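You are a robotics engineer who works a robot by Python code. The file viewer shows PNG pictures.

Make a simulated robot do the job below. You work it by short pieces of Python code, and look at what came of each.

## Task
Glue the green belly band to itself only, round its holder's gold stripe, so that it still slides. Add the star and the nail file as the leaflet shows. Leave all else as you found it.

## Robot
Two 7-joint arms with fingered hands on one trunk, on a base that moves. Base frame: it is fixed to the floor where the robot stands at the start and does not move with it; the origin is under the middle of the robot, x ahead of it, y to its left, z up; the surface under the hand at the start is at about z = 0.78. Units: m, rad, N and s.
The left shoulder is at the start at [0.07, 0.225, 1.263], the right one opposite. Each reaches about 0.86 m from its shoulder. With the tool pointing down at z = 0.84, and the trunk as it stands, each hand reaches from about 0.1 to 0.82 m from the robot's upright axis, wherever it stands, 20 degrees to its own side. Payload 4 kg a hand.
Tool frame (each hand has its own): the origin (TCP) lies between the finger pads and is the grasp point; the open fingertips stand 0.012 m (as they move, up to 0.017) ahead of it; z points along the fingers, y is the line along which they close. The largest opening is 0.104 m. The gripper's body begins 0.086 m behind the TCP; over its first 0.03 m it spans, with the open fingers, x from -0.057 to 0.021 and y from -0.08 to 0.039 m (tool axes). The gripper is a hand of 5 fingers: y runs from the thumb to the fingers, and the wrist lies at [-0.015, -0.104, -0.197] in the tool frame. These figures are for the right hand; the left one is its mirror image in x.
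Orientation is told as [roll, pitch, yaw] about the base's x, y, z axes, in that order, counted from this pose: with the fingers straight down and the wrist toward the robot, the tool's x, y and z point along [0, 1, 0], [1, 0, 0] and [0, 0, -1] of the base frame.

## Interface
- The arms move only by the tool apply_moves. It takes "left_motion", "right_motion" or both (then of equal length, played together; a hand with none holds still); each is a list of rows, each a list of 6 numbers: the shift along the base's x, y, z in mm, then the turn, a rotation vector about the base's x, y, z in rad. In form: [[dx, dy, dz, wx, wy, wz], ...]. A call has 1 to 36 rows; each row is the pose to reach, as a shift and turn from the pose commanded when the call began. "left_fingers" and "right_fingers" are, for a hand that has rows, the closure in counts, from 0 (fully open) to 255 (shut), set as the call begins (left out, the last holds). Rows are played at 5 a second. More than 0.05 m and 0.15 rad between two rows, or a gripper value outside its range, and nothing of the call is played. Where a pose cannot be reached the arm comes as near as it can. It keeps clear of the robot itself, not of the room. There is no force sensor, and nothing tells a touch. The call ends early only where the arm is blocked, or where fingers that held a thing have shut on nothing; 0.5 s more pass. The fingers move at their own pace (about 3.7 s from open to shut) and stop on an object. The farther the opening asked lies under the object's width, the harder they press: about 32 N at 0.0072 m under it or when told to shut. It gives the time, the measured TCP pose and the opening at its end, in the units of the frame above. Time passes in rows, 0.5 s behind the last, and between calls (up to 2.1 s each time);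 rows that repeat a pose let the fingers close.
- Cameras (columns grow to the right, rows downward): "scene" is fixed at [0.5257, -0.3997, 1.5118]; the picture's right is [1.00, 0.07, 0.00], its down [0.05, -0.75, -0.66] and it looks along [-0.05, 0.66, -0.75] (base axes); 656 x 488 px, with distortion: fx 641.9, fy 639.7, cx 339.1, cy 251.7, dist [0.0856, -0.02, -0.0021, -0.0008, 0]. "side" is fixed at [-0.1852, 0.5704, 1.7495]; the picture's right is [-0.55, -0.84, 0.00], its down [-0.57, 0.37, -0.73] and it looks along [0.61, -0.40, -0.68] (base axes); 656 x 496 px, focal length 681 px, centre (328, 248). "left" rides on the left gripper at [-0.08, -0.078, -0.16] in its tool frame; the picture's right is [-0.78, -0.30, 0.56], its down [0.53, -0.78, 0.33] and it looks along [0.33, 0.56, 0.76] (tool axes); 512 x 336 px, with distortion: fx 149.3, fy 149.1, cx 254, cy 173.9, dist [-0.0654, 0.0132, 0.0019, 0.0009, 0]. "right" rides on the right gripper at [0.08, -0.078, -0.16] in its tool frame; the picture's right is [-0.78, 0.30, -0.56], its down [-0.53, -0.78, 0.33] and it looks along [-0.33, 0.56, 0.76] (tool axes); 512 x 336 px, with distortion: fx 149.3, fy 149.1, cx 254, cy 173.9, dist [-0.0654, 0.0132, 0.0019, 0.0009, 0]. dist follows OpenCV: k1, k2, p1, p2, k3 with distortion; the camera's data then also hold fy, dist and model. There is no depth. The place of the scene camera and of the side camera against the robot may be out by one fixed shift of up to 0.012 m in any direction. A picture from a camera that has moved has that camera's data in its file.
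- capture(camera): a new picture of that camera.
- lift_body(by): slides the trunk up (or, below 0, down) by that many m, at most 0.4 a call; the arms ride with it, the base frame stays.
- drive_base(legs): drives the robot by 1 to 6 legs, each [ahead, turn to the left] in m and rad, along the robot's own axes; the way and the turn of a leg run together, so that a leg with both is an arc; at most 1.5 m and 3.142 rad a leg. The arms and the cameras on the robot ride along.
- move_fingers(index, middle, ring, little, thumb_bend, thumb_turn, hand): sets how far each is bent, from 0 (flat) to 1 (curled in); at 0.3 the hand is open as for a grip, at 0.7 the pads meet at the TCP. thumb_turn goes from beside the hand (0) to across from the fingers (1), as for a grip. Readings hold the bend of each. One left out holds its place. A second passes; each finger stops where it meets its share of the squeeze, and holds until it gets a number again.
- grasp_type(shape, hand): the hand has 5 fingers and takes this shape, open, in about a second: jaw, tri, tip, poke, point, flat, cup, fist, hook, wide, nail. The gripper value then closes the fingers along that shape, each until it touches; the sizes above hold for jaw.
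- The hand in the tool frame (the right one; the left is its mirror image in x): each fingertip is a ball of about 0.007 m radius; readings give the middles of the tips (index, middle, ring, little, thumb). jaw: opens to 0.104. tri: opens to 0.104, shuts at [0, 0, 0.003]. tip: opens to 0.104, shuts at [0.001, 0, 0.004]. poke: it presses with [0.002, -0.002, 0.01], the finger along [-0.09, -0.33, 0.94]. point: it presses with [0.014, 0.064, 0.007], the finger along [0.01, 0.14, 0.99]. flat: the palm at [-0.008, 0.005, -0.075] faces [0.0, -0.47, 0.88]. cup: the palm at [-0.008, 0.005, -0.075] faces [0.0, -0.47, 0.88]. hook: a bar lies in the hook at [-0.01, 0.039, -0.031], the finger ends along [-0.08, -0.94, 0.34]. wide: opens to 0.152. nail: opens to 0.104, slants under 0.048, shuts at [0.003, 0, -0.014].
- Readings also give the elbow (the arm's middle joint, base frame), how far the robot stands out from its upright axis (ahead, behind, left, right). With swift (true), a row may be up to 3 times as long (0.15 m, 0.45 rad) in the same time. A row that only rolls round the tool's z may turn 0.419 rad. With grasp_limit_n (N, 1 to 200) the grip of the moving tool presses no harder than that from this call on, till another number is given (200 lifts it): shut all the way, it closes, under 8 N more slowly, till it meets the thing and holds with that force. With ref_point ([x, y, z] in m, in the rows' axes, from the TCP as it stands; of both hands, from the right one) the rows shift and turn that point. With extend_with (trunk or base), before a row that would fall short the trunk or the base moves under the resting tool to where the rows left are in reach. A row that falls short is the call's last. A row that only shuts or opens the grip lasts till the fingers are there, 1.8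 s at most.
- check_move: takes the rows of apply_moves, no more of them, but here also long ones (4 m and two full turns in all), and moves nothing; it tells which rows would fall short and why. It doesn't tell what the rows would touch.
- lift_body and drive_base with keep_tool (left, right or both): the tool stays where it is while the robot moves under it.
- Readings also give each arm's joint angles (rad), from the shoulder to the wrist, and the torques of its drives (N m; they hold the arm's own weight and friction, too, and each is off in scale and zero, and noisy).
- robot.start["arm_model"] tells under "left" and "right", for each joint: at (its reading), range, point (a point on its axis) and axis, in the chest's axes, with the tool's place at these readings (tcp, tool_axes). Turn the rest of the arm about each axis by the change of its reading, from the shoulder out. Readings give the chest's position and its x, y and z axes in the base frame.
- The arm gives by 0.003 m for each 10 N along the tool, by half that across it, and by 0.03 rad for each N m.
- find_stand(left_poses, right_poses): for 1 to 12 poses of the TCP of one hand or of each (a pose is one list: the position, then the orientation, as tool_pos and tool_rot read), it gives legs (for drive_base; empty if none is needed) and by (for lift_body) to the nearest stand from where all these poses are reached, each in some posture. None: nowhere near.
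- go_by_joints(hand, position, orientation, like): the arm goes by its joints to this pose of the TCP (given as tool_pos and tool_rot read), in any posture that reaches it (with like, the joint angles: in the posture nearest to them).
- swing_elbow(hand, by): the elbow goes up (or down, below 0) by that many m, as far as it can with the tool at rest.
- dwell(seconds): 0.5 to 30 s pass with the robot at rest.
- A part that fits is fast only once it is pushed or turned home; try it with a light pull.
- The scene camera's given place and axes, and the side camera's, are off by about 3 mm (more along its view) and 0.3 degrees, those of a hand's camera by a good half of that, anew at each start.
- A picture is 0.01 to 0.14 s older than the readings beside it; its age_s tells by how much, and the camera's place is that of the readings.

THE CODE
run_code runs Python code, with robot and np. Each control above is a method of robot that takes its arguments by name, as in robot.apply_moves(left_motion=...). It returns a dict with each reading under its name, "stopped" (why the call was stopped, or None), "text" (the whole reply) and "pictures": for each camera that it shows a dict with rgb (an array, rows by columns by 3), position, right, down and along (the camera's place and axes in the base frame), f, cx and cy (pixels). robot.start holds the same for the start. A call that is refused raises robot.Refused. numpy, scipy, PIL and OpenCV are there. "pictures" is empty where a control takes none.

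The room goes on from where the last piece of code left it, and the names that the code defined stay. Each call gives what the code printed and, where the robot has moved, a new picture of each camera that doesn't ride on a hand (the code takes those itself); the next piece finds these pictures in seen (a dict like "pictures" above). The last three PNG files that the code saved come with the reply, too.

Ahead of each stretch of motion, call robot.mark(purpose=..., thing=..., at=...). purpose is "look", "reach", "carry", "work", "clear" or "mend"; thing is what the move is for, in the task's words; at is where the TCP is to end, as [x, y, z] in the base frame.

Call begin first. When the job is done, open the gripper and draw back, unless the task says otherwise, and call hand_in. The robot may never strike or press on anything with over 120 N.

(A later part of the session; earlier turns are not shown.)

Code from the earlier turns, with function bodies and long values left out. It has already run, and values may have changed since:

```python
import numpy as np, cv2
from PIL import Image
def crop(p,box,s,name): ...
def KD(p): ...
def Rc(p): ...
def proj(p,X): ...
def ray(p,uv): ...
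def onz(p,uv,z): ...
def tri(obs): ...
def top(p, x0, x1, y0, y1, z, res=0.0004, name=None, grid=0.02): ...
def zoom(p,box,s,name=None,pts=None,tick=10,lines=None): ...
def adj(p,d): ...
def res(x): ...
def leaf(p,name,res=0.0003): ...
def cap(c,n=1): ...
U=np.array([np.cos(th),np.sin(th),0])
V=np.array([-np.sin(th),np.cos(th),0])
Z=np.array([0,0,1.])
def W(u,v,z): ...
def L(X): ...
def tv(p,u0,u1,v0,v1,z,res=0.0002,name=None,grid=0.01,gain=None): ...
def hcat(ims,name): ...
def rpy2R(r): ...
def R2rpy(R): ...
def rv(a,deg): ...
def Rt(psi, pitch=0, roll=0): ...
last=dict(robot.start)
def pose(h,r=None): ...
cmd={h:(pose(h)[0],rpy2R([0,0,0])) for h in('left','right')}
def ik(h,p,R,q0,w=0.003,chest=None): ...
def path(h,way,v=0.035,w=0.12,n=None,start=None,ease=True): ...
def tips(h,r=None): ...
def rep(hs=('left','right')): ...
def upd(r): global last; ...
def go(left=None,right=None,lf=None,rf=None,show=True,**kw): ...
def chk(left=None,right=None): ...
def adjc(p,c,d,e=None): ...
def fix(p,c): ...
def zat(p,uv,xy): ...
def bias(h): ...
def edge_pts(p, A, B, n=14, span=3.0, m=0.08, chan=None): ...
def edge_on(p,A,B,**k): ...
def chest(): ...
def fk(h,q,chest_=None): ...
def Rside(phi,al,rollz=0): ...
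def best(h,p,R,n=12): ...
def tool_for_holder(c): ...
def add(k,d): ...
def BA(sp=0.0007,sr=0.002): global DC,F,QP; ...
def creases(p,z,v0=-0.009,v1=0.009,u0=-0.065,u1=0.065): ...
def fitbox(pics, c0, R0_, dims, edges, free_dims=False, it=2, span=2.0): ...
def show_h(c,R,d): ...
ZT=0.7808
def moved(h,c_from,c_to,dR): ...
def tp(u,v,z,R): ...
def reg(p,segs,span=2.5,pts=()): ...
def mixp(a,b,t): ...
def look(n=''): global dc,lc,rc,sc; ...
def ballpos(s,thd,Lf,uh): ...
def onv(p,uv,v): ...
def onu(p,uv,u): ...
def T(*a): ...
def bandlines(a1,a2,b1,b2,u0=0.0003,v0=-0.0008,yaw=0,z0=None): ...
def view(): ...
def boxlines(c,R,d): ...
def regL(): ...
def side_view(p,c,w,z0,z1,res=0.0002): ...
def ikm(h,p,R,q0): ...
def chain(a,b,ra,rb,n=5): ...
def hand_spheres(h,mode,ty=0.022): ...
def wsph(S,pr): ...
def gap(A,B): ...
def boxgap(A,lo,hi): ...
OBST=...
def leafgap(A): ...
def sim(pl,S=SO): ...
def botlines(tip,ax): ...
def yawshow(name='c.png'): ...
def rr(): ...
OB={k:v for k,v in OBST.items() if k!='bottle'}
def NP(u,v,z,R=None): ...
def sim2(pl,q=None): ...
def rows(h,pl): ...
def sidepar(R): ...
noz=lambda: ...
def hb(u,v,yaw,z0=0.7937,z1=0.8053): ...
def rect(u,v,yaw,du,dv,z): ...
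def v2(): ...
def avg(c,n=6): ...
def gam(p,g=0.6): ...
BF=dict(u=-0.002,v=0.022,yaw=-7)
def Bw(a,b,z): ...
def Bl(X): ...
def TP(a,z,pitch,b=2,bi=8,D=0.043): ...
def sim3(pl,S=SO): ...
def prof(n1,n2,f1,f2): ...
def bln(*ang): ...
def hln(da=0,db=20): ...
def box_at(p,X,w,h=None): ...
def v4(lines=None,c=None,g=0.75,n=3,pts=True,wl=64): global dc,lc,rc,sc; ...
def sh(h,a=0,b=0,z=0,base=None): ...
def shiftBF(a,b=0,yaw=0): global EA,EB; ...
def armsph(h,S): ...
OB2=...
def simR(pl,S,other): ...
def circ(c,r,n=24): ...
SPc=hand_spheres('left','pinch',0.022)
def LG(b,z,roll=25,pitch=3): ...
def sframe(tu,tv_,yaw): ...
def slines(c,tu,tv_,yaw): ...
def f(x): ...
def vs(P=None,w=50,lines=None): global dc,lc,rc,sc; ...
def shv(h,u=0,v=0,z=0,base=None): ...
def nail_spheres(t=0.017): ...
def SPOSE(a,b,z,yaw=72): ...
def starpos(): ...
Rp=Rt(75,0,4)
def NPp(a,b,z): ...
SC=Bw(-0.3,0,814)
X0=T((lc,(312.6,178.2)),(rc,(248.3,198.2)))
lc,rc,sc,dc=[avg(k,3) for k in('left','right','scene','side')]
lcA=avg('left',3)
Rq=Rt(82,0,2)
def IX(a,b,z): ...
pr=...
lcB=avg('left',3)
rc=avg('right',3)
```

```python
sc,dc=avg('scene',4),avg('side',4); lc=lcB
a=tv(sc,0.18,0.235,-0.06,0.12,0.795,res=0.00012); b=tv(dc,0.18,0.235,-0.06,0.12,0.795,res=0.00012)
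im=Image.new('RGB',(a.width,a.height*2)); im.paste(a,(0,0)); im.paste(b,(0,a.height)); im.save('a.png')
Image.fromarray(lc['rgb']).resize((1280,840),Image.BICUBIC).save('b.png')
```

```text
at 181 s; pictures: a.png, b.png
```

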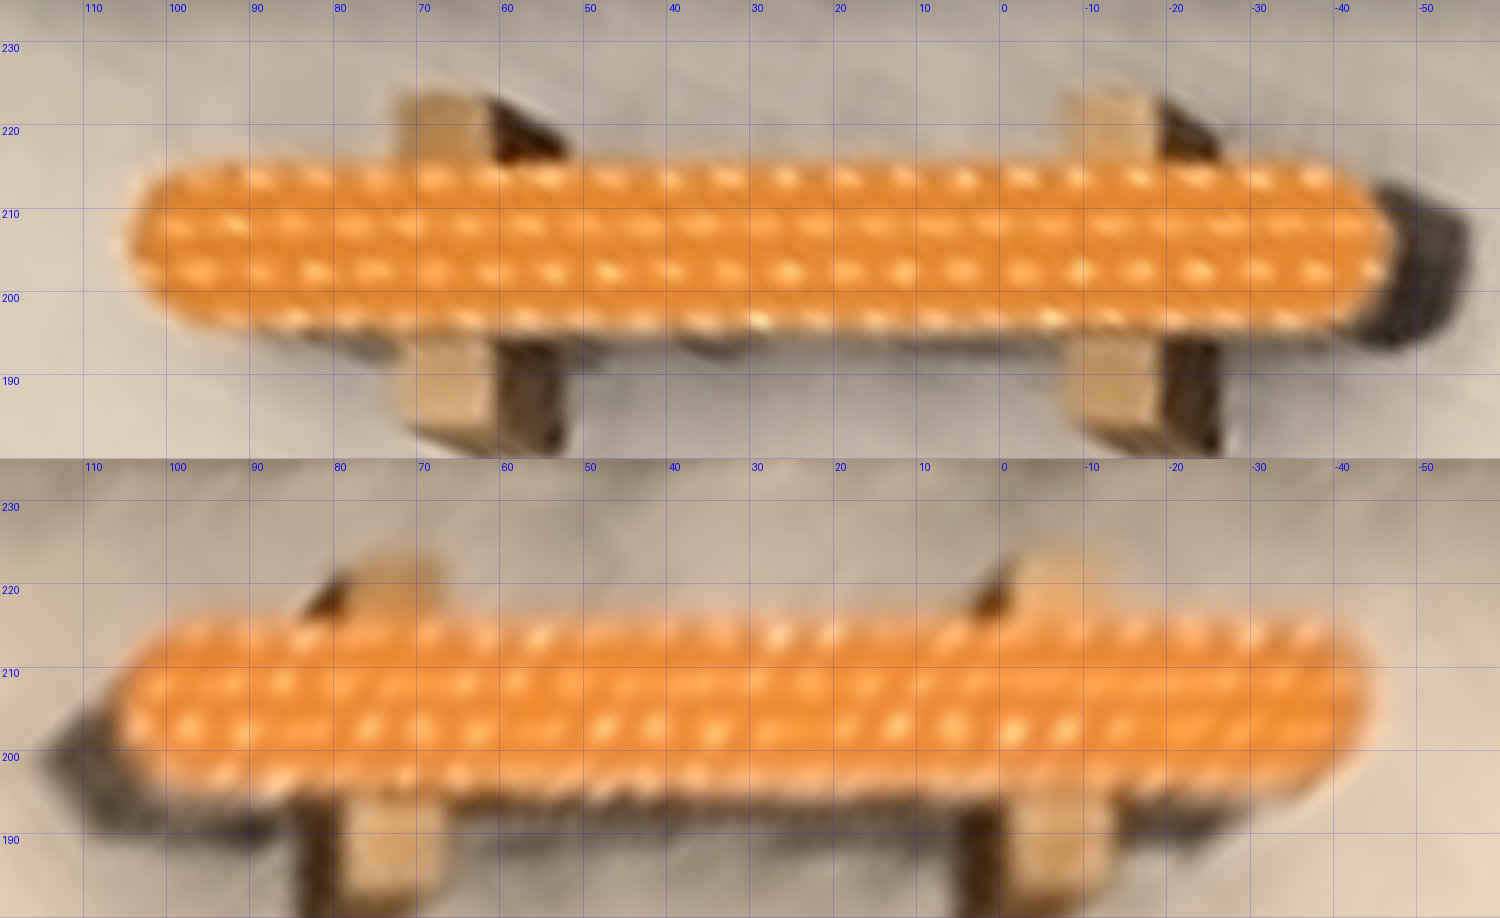

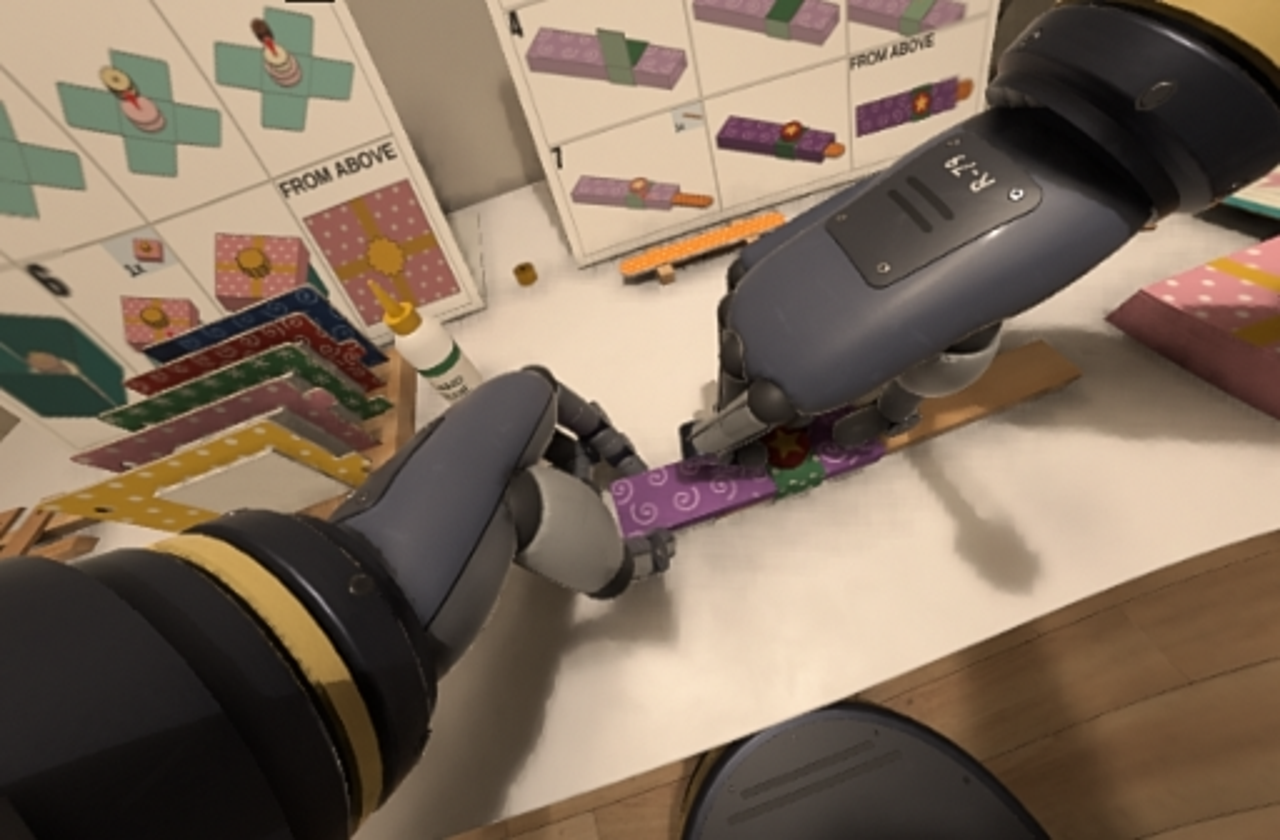

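```python
ST26=hand_spheres('right','tri',0.025); ST60=hand_spheres('right','tri',0.06); ST16=hand_spheres('right','tri',0.016)
Rf=Rt(0,-1.8,0)
def FP(u,v,z,R=None):
    R=Rf if R is None else R
    return W(u/1000,v/1000,z/1000)-R@np.array([0,-0.0008,0.0035]),R
for S,pr_ in((ST26,FP(205.3,15,794.2)),(ST26,FP(205.3,15,830)),(ST60,FP(165,15,865))):
    A=wsph(S,pr_); print(leafgap(A),boxgap(A,*OB['table']),ikm('right',*pr_,np.array([0.55,0.6,-0.8,1.5,0.3,-1.1,0.6])))
c0=Bw(0,20,800); c1=W(-0.003,0.100,0.8)
lw=moved('left',c0,c1,rv(Z,36.2)); print(L(lw[0]),ikm('left',*lw,np.array(last['left_joint angles'])))
A_=rv(Z,35)@U; B_=rv(Z,35)@V
SLw=wsph(SPc,lw); print([boxgap(SLw,*OBST[k]) for k in('table','bottle','cards')])
for d in(168,130,95):
    X_=L(c1-B_*d/1000)*1000; pr_=FP(X_[0],X_[1],800.2,Rt(35,-1.8,0)); A=wsph(ST26,pr_)
    print(np.round(X_),gap(A,SLw),[float(boxgap(A,*OB2[k])) for k in('table','gift','star','flower','bead')],boxgap(A,[-0.015,-0.115,0.7],[0.015,0.115,0.7927]),np.round(ikm('right',*pr_,np.array([0.55,0.6,-0.8,1.5,0.3,-1.1,0.6]))[0],2))
pr=[sh('right',a,b,z) for a,b,z in((2.5,4,0.6),(5.5,8,1.1),(7,10.5,1.2),(7,12.2,1.2),(7,13.8,1.2),(7,13.8,1.2),(6.5,12,4))]
n0=len(pr)
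pr+=path('right',[sh('right',10,5,30),FP(95,22,868,Rt(48)),FP(165,12,865)],start=pr[-1],v=0.03,w=0.135)
pl=[cmd['left']]*(n0+5)+path('left',[sh('left',0,0,3.5),(lw[0]+0.0035*Z,lw[1]),lw],v=0.007,w=0.09)
print(len(pr),len(pl))
N=max(len(pr),len(pl))
for i in range(N):
    a_=pr[min(i,len(pr)-1)]; b_=pl[min(i,len(pl)-1)]; print(i,np.round(L(a_[0])*1000),gap(wsph(nail_spheres(0.024),a_),wsph(SPc,b_)),end=' | ')
chk(left=pl+[pl[-1]]*(N-len(pl)),right=pr+[pr[-1]]*(N-len(pr)))
```

```text
5.9 5.1 (array([ 0.9044,  0.1895, -1.2438,  1.0201,  0.341 , -0.9462,  1.0355]), np.float64(3.288307253686877e-07), np.float64(0.5909188163883486))
23.6 40.9 (array([ 0.9211,  0.222 , -1.1941,  1.1283,  0.3568, -1.0448,  1.003 ]), np.float64(2.2953508615463094e-07), np.float64(0.6233921775687082))
48.5 74.8 (array([ 0.8574,  0.3016, -1.1196,  1.4108,  0.3094, -1.2351,  1.0193]), np.float64(1.4292529466859982e-07), np.float64(0.7030275561626167))
[-0.0373  0.1461  0.8061] (array([-0.0486,  0.3251, -0.7175,  2.0174, -0.348 , -1.3003,  1.6108]), np.float64(5.765047371169225e-07), np.float64(0.49582039857448823))
[np.float64(13.9), np.float64(129.1), np.float64(137.4)]
[ 93. -38. 800.] (np.float64(89.7), 4, 4) [11.1, 86.5, 50.4, 38.2, 21.6] 49.5 [ 0.59  0.55 -0.97  1.56  0.65 -0.86  0.22]
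[ 72.  -6. 800.] (np.float64(52.8), 4, 4) [11.1, 106.6, 77.8, 8.8, 39.4] 29.1 [ 0.57  0.52 -1.    1.62  0.54 -0.9   0.33]
[ 51.  22. 800.] (np.float64(19.9), 4, 4) [11.1, 129.8, 108.5, 2.5, 62.6] 10.2 [ 0.55  0.48 -1.04  1.67  0.45 -0.94  0.42]
22 23
0 [  2.  69. 805.] (np.float64(25.8), 58, 58) | 1 [  5.  73. 805.] (np.float64(21.9), 58, 58) | 2 [  6.  76. 805.] (np.float64(19.6), 58, 58) | 3 [  6.  78. 805.] (np.float64(18.3), 58, 58) | 4 [  6.  79. 805.] (np.float64(17.2), 58, 58) | 5 [  6.  79. 805.] (np.float64(17.2), 58, 58) | 6 [  6.  77. 808.] (np.float64(20.4), 58, 58) | 7 [  6.  76. 814.] (np.float64(20.2), 53, 14) | 8 [  8.  72. 831.] (np.float64(21.6), 53, 14) | 9 [ 18.  64. 844.] (np.float64(31.0), 53, 14) | 10 [ 35.  53. 856.] (np.float64(51.7), 53, 14) | 11 [ 57.  41. 864.] (np.float64(79.6), 53, 14) | 12 [ 79.  30. 870.] (np.float64(91.5), 4, 4) | 13 [ 95.  23. 871.] (np.float64(90.4), 4, 4) | 14 [108.  18. 871.] (np.float64(83.8), 4, 4) | 15 [121.  14. 871.] (np.float64(81.6), 4, 4) | 16 [132.  11. 871.] (np.float64(84.5), 4, 4) | 17 [143.   9. 871.] (np.float64(92.3), 4, 4) | 18 [152.   9. 870.] (np.float64(103.5), 4, 4) | 19 [160.  10. 869.] (np.float64(116.1), 4, 4) | 20 [164.  11. 869.] (np.float64(121.8), 0, 4) | 21 [166.  12. 869.] (np.float64(119.8), 0, 4) | 22 [166.  12. 869.] (np.float64(120.4), 0, 4) | every row is in reach
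left fingertips at the last pose, as now bent (base frame): [[0.379, 0.245, 0.802], [0.339, 0.246, 0.856], [0.323, 0.253, 0.855], [0.311, 0.259, 0.854], [0.356, 0.21, 0.804]]
right fingertips at the last pose, as now bent (base frame): [[0.624, 0.186, 0.882], [0.601, 0.166, 0.914], [0.603, 0.15, 0.922], [0.607, 0.138, 0.928], [0.578, 0.169, 0.881]]
at 181 s; pictures: scene, side
```

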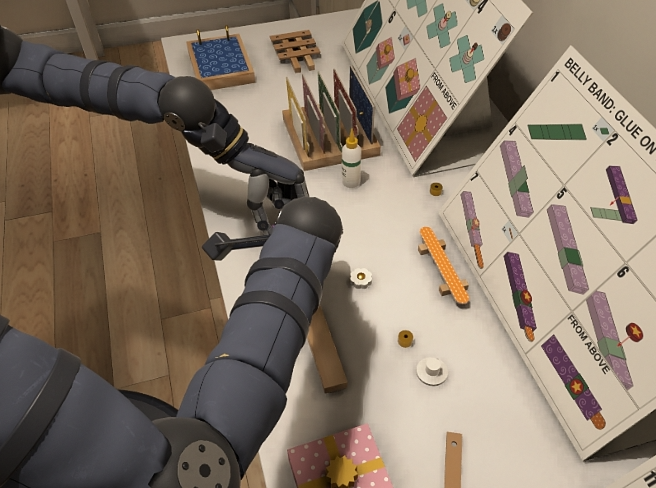

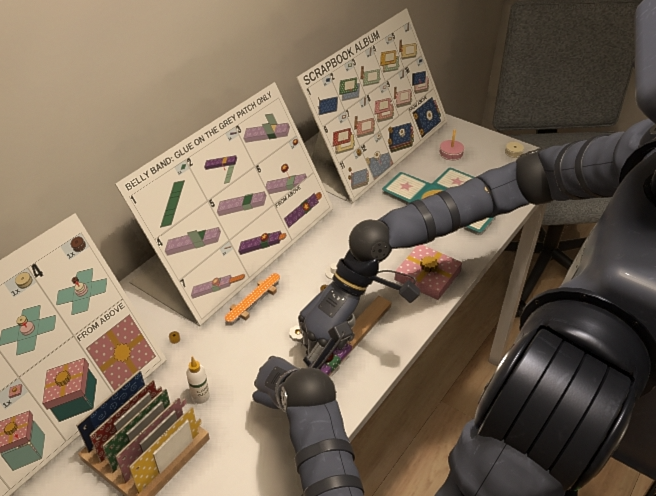

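```python
c1=W(-0.004,0.100,0.8)
lw=moved('left',c0,c1,rv(Z,32.2)); LW0=cmd['left']
pl=[cmd['left']]*(n0+5)+path('left',[sh('left',0,0,3.5),(lw[0]+0.0035*Z,lw[1]),lw],v=0.007,w=0.09)
robot.mark(purpose='reach',thing='nail file',at=[float(x) for x in FP(205.3,15,794.2)[0]])
go(left=pl,right=pr)
cc=L(c1-rv(Z,31)@V*0.02); BF.update(u=cc[0],v=cc[1],yaw=31); shiftBF(0)
lc,rc,sc,dc=[avg(k,3) for k in('left','right','scene','side')]
hcat([zoom(gam(p,0.6),(285,155,345,210),12,None,tick=5) for p in(lcB,lc)],'a.png')
def fline(c,e,z=0):
    n=np.cross(e,Z); n/=np.linalg.norm(n)
    P=[c+0.065*e+0.01*(np.cos(t)*n+np.sin(t)*e) for t in np.linspace(0,np.pi,9)]+[c-0.065*e-0.01*(np.cos(t)*n+np.sin(t)*e) for t in np.linspace(0,np.pi,9)]
    return [[p+z*Z for p in P+P[:1]]]
FC=W(0.2053,0.030,0.7953)
zoom(rc,box_at(rc,FC,140,90),8,'b.png',lines=fline(FC,V)+[[W(0.242,-0.1,ZT),W(0.242,0.12,ZT)]])
zoom(sc,(220,180,400,340),6,'c.png',lines=hln())
```

```text
t 185.5 stopped None chest [0.0007, -0.0002, 1.2621]
left uvz [-34.9 147.2 807.2] err mm [ 0.1 -1.2  1.1] rot err [-0.001 -0.004 -0.002] w 0.0293 tip [0.59, 1.0, 1.0, 1.0, 0.59, 1.0]
  q [-0.148, 0.22, -0.553, 2.018, -0.323, -1.189, 1.37] tau [4.86, -0.45, 0.23, 6.69, -0.44, 0.64, -0.11] elbow [-0.0657, 0.2808, 0.9405]
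  tips [[0.0001, 0.0215, 0.0043], [0.0095, -0.0019, -0.0587], [0.0249, -0.0053, -0.0657], [0.0366, -0.0068, -0.07], [0.0001, -0.0217, 0.0033]]
right uvz [165.5  12.5 866.7] err mm [-0.2  0.5 -1.8] rot err [ 0.003  0.001 -0.001] w 0.034 nail [0.69, 0.93, 0.95, 0.96, 0.5, 1.0]
  q [0.794, 0.279, -1.025, 1.412, 0.257, -1.246, 0.951] tau [12.07, -1.0, 6.21, 3.67, -0.43, 0.53, -0.1] elbow [0.3956, -0.1725, 1.0449]
  tips [[0.0013, 0.0239, -0.0142], [-0.0097, -0.0039, -0.0472], [-0.0246, -0.0075, -0.055], [-0.0365, -0.0085, -0.0611], [0.0025, -0.0247, -0.0155]]
at 186 s; pictures: scene, side, a.png, b.png, c.png
```

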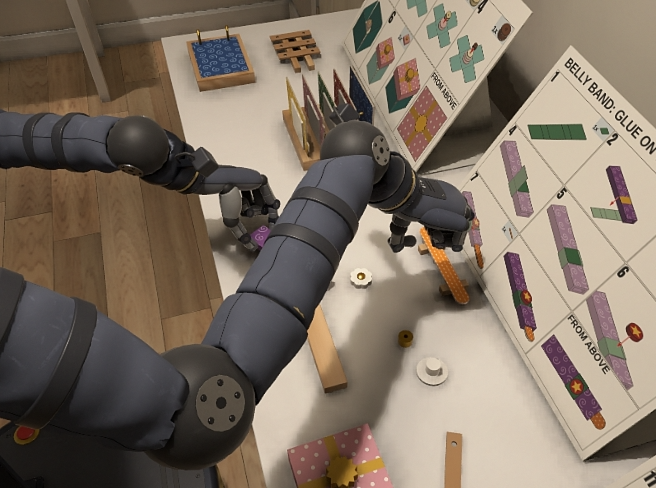

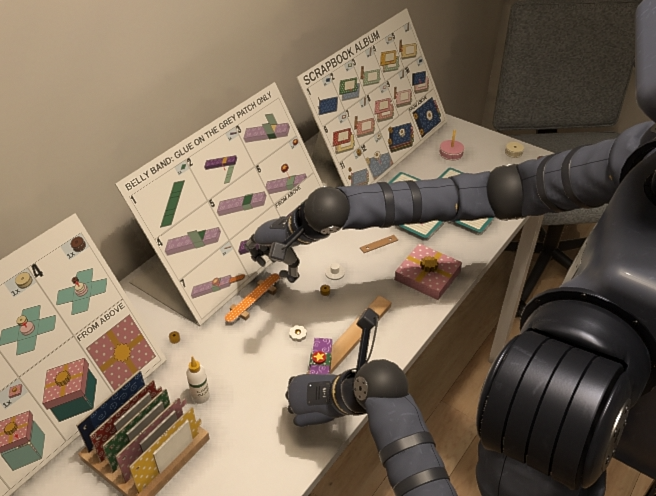

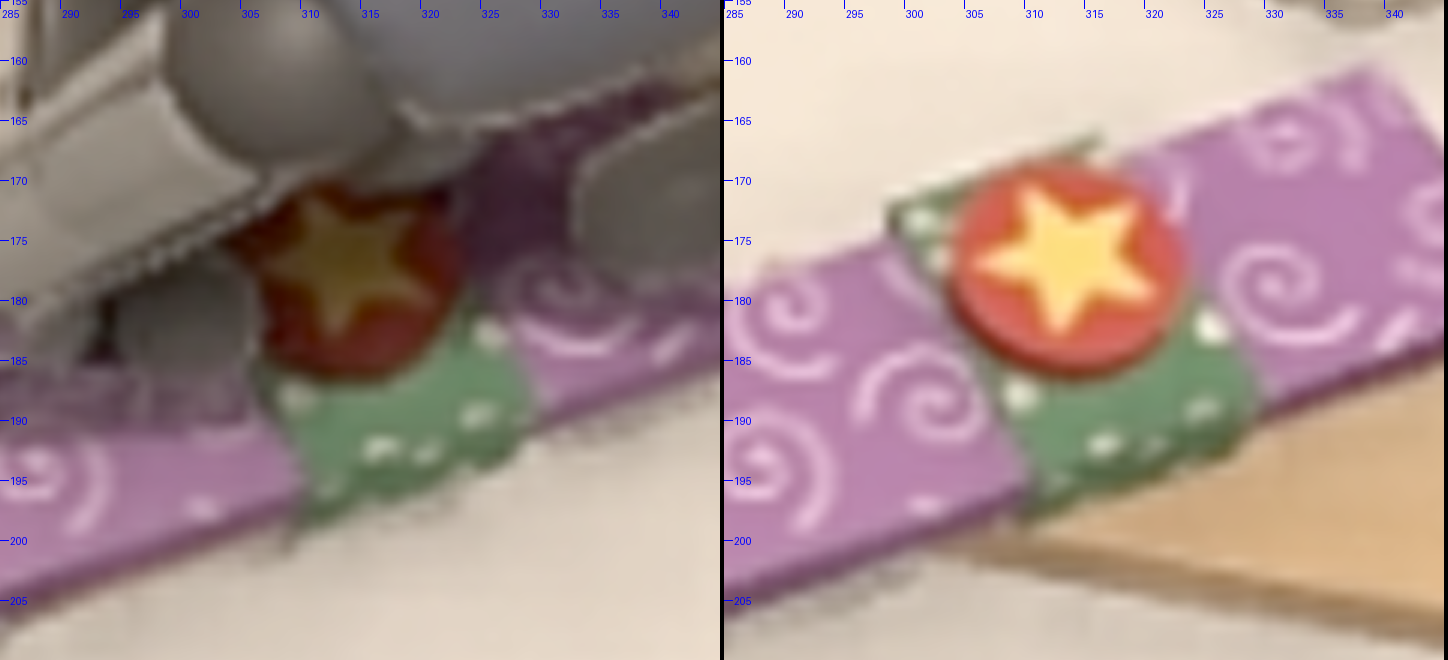

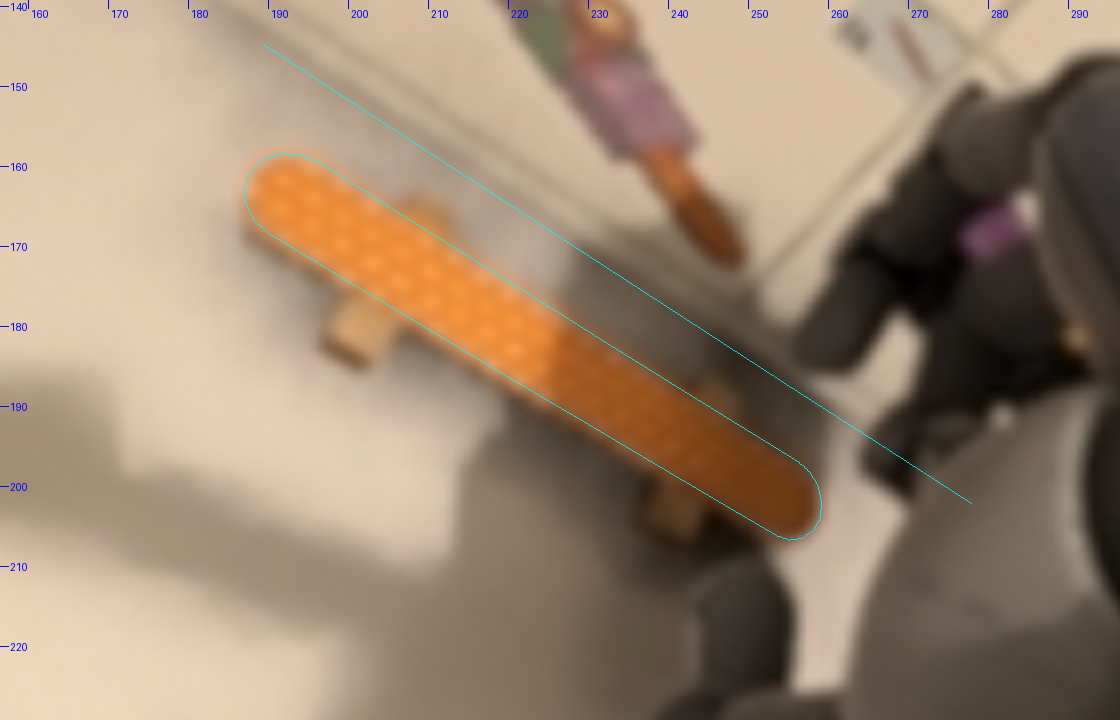

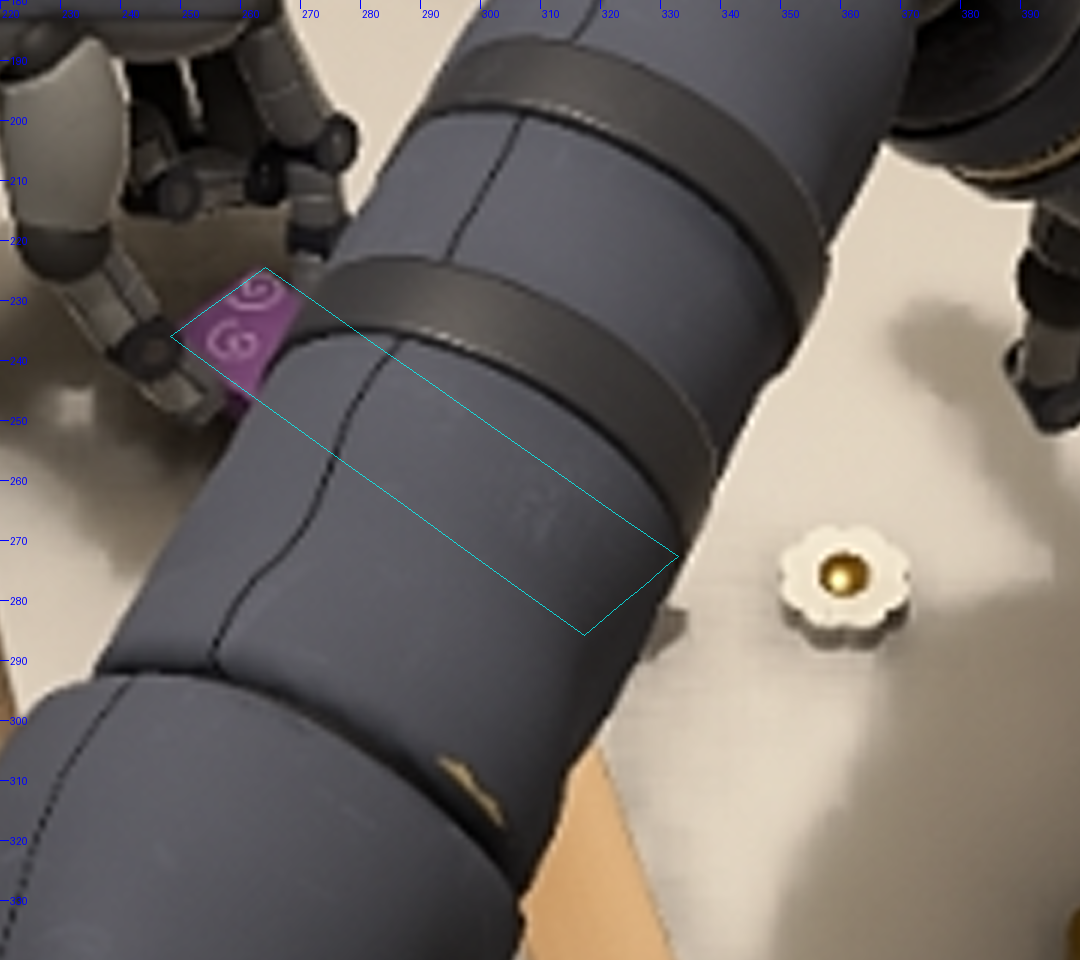

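```python
upd(robot.grasp_type(shape='tri',hand='right')); print(last['right_width'])
pr=path('right',[FP(185,14,853),FP(202,15,830),FP(205.5,15,812),FP(205.5,15,802)],n=12)
w0=last['right_width']
for i,pr_ in enumerate(pr):
    w=max(0.033,w0-0.028*max(0,0.2*(i+1)-0.3)); print(round(w*1000),leafgap(wsph(hand_spheres('right','tri',w/2+0.0075),pr_)),end=' | ')
go(right=pr,rf=176,grasp_limit_n=10)
print(L(tips('right')[[0,1,4]])*1000)
def vf(P,lines=None,w=70):
    global lc,rc,sc,dc
    lc,rc,sc,dc=[avg(k,3) for k in('left','right','scene','side')]
    pts=list(tips('right')[[0,1,4]])
    hcat([zoom(gam(p,0.7),box_at(p,P,w),800/w,None,tick=10,pts=pts,lines=lines) for p in(lc,rc)],'a.png')
    hcat([zoom(gam(p,0.7),box_at(p,P,w*1.3),800/w/1.3,None,tick=10,pts=pts,lines=lines) for p in(dc,sc)],'b.png')
vf(FC-0.01*V,fline(FC,V),w=90)
```

```text
0.0959
96 50.6 | 93 46.6 | 88 40.6 | 82 35.0 | 76 29.3 | 71 23.5 | 65 18.6 | 60 15.0 | 54 11.7 | 48 9.6 | 43 8.6 | 37 9.1 | t 189.3 stopped None chest [0.0007, 0.0, 1.2621]
right uvz [205.1  14.1 803. ] err mm [-1.1 -0.9 -2.5] rot err [-0.002  0.002  0.001] w 0.0319 tri [0.58, 0.58, 0.95, 0.96, 0.58, 1.0]
  q [0.808, 0.157, -1.03, 1.045, 0.23, -0.995, 0.902] tau [12.83, -1.41, 5.09, 3.81, -0.39, 0.5, 0.0] elbow [0.3855, -0.1276, 1.0443]
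  tips [[0.0079, 0.0224, 0.0034], [-0.0084, 0.0229, 0.0047], [-0.0246, -0.0075, -0.055], [-0.0363, -0.0087, -0.0625], [0.0, -0.024, 0.0028]]
[[227.564   22.0698 800.243 ]
 [228.1231   5.7693 798.9744]
 [181.1766  14.1076 799.5053]]
at 189 s; pictures: scene, side, a.png, b.png
```

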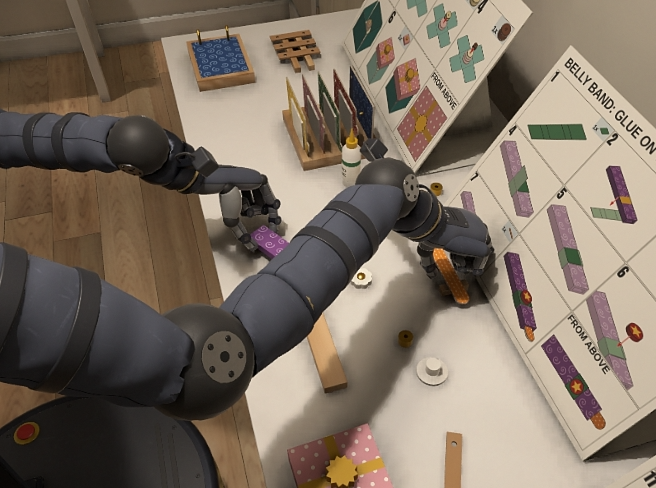

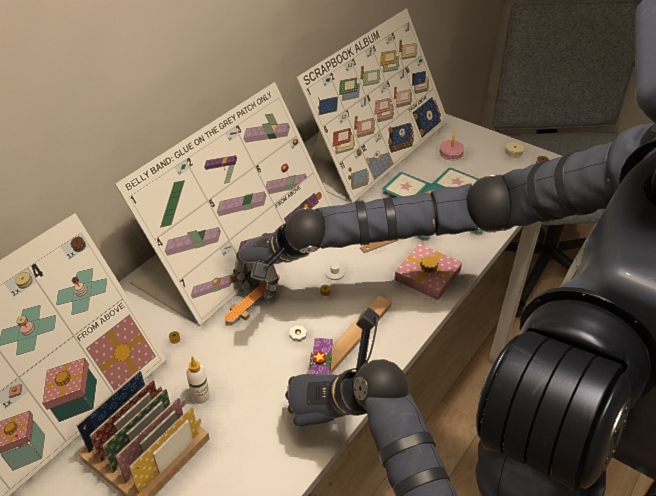

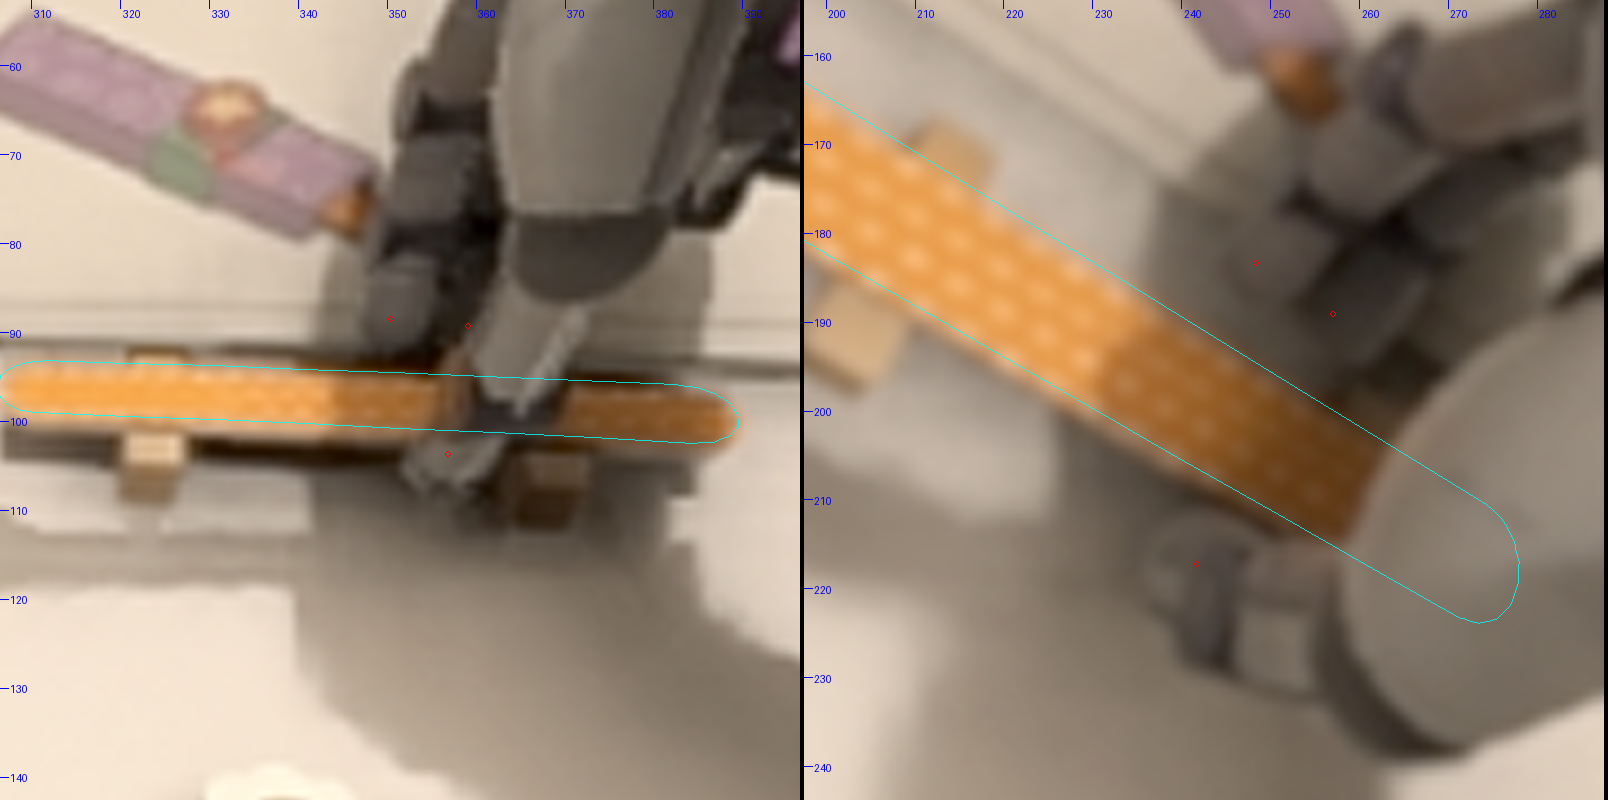

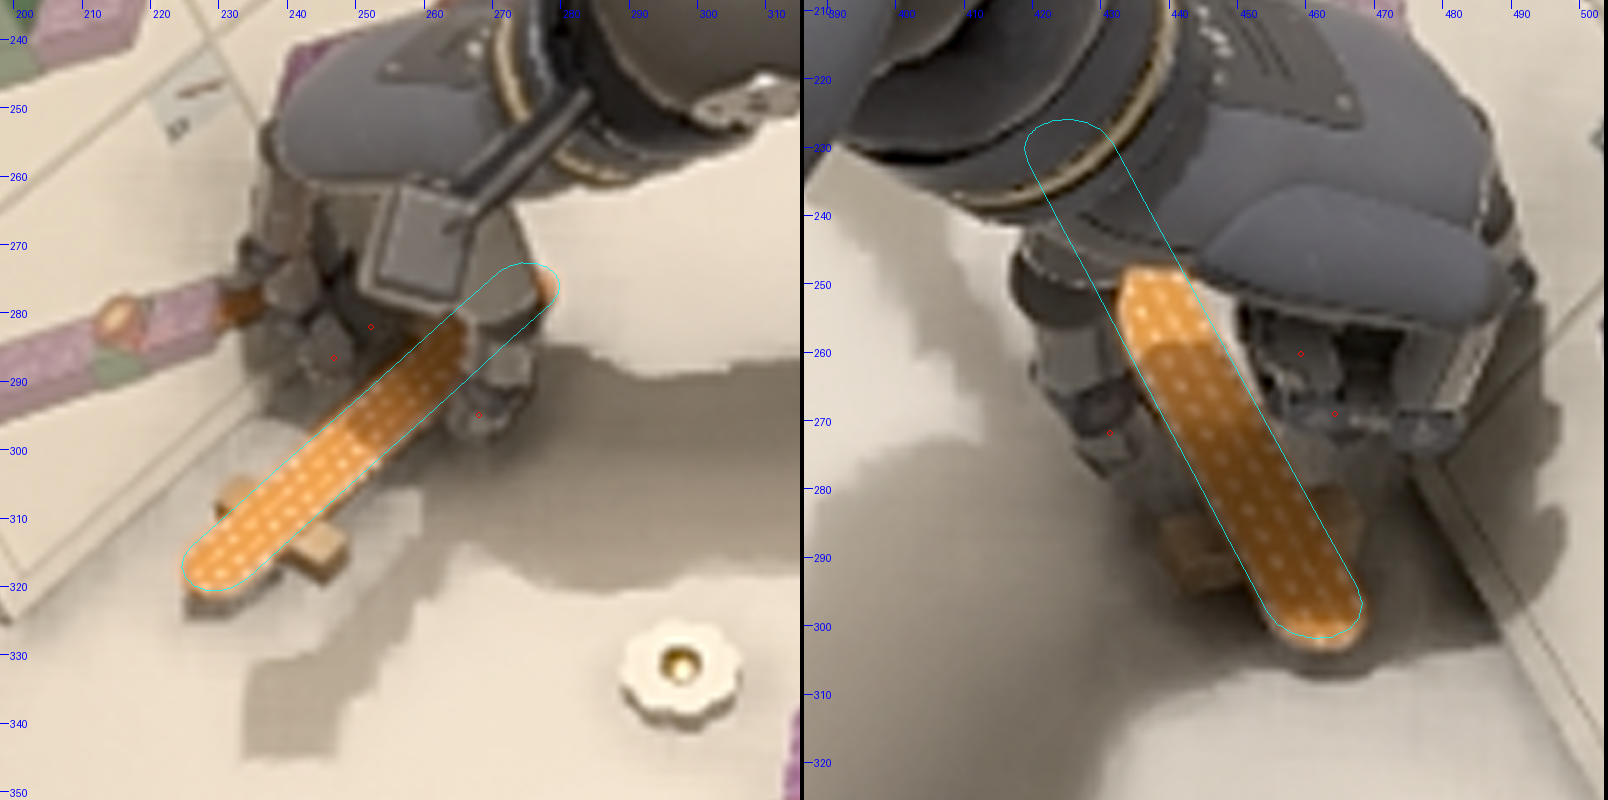

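```python
go(right=[shv('right',0.3,1,-2.5),shv('right',0.5,1.5,-5.6)],rf=186,show=False)
print(L(tips('right')[[0,1,4]])*1000)
go(right=[cmd['right']],rf=255,grasp_limit_n=6)
print(L(tips('right')[[0,1,4]])*1000)
vf(FC,fline(FC,V),w=130)
```

```text
[[226.5381  25.1042 793.9319]
 [226.4548   8.1042 794.1459]
 [182.3065  16.9464 794.7575]]
t 191.5 stopped None chest [0.0008, 0.0, 1.2621]
right uvz [204.5  17.  797.8] err mm [-2.2  0.5 -2.1] rot err [-0.002  0.002  0.001] w 0.0173 tri [0.64, 0.64, 0.98, 0.99, 0.63, 1.0]
  q [0.808, 0.143, -1.031, 1.018, 0.223, -0.976, 0.904] tau [12.91, -1.12, 4.9, 3.8, -0.32, 0.52, -0.01] elbow [0.386, -0.123, 1.0424]
  tips [[0.0089, 0.0149, 0.0047], [-0.008, 0.0139, 0.0044], [-0.0249, -0.0076, -0.0599], [-0.0361, -0.0072, -0.0647], [0.0001, -0.0158, 0.0025]]
[[219.5032  25.9652 793.5251]
 [218.5173   9.0642 793.8129]
 [188.764   17.1258 794.8428]]
at 191 s; pictures: scene, side, a.png, b.png
```

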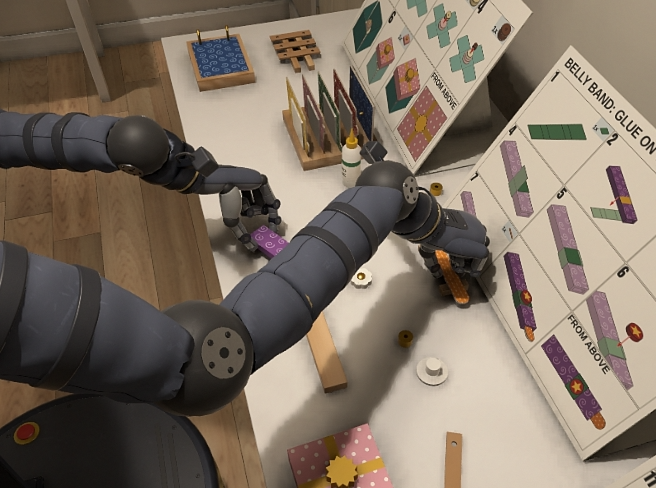

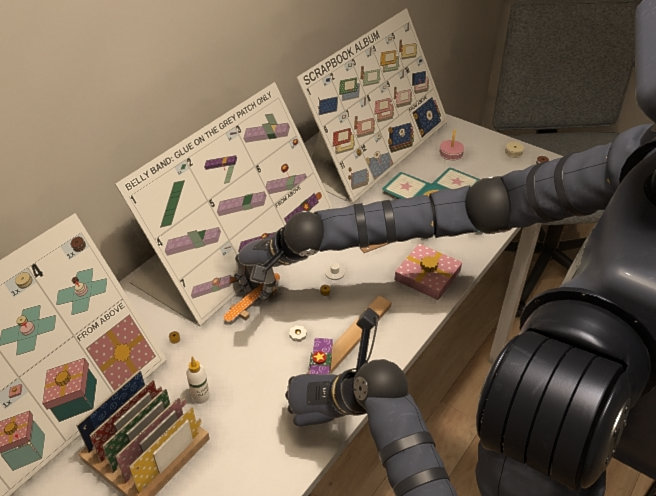

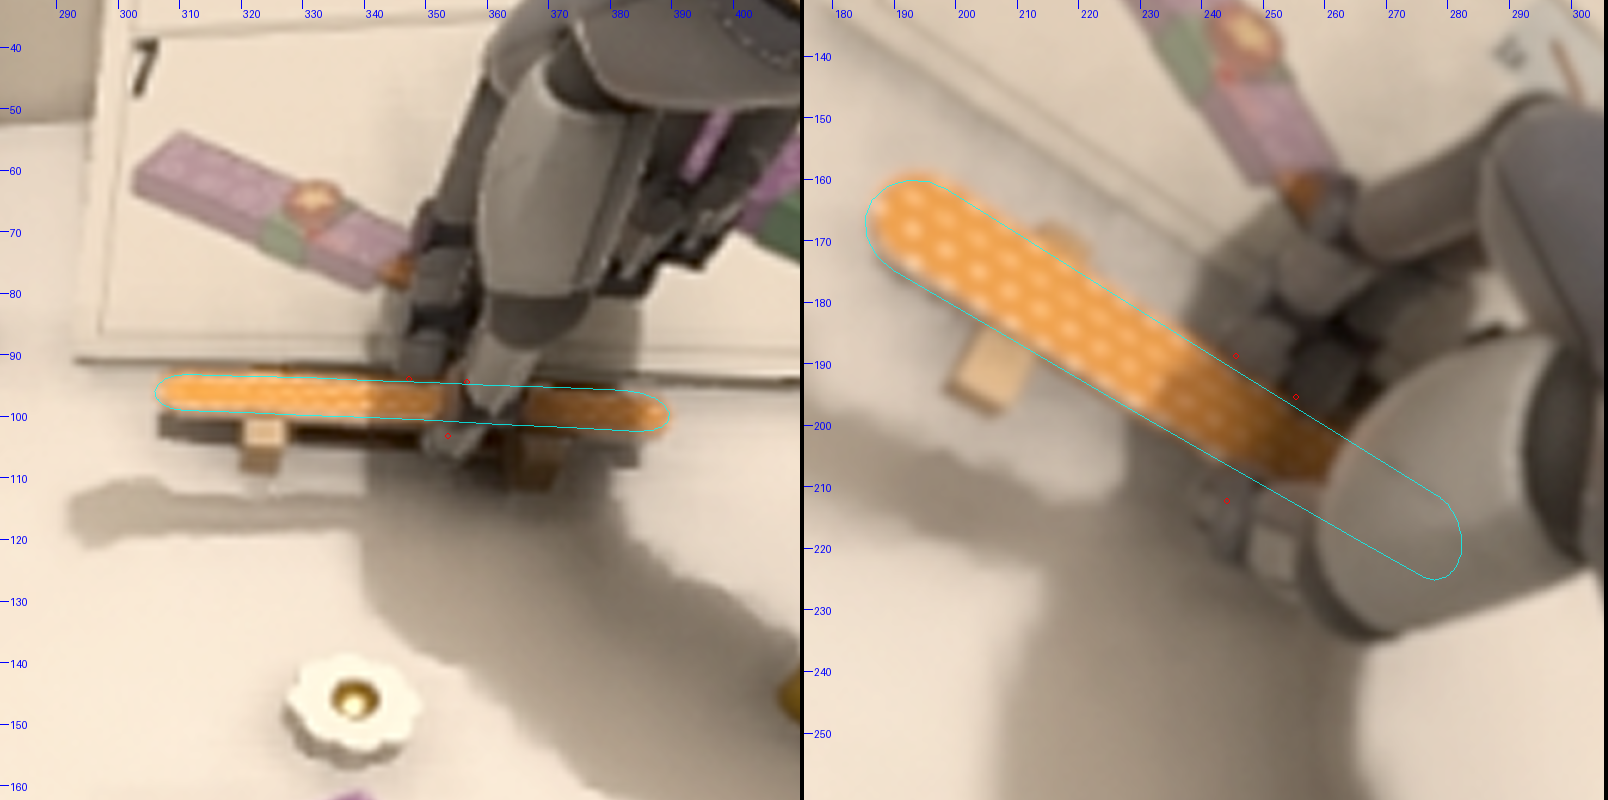

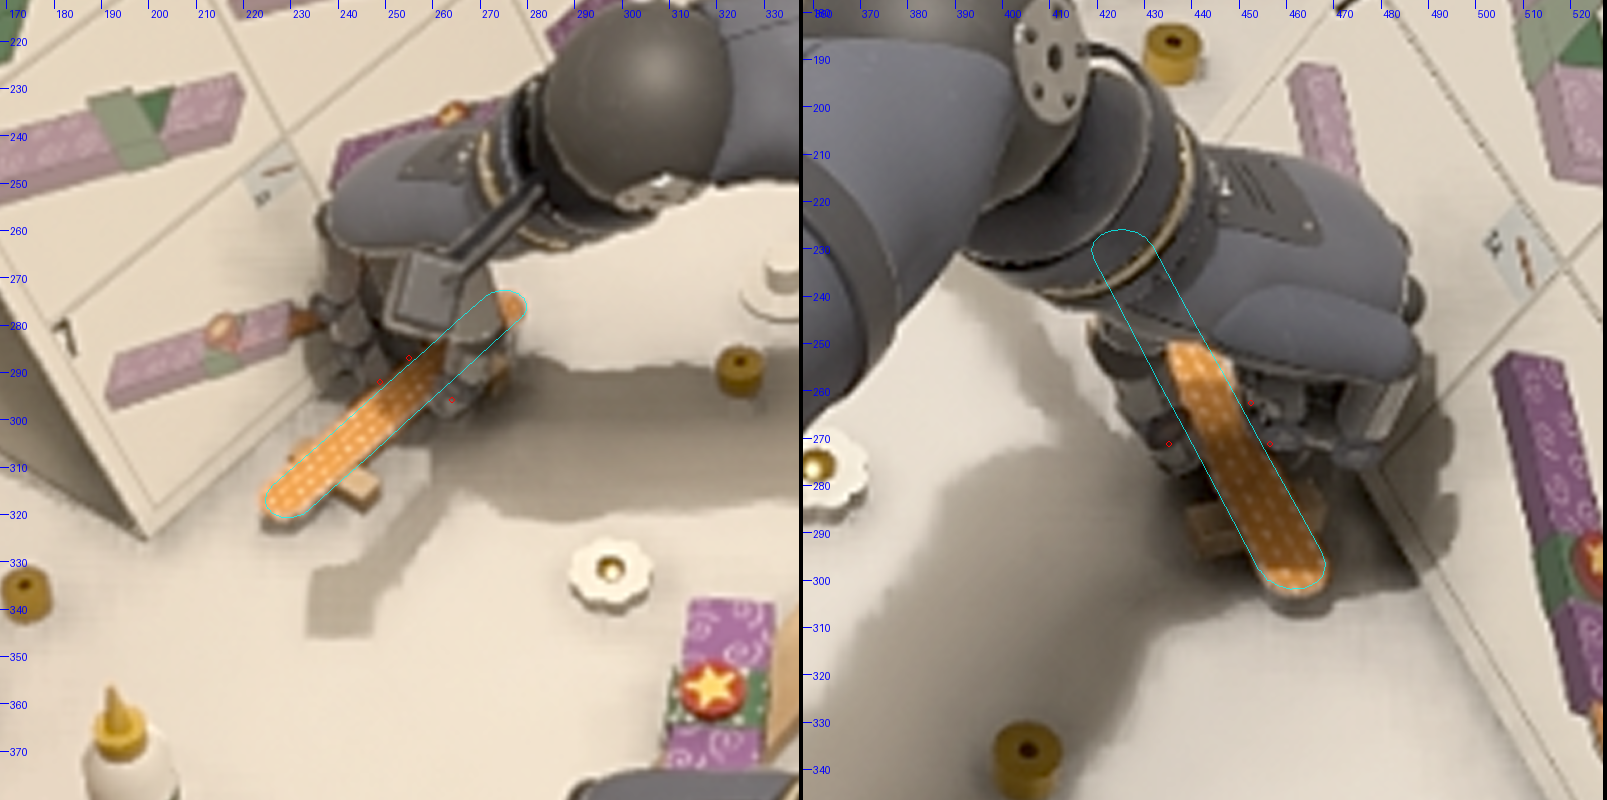

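```python
p_,R_=pose('right')
FC2=FC+0.0004*U; fT=R_.T@(FC2-p_); MF=R_.T@(rv(Z,-0.4)@np.stack([U,V,Z],1))
rcF=rc
M=Bw(0,-50,805.3)
hcat([zoom(gam(p,0.8),box_at(p,Bw(0,-25,805),60),13,None,tick=5,lines=hln()) for p in(lc,dc)],'a.png')
hcat([zoom(gam(lc,0.8),box_at(lc,Bw(0,75,805),60),12,None,tick=5,lines=hln()),zoom(gam(rc,0.8),box_at(rc,Bw(0,-25,805),90),8,None,tick=10,lines=hln())],'b.png')
```

```text
at 191 s; pictures: a.png, b.png
```

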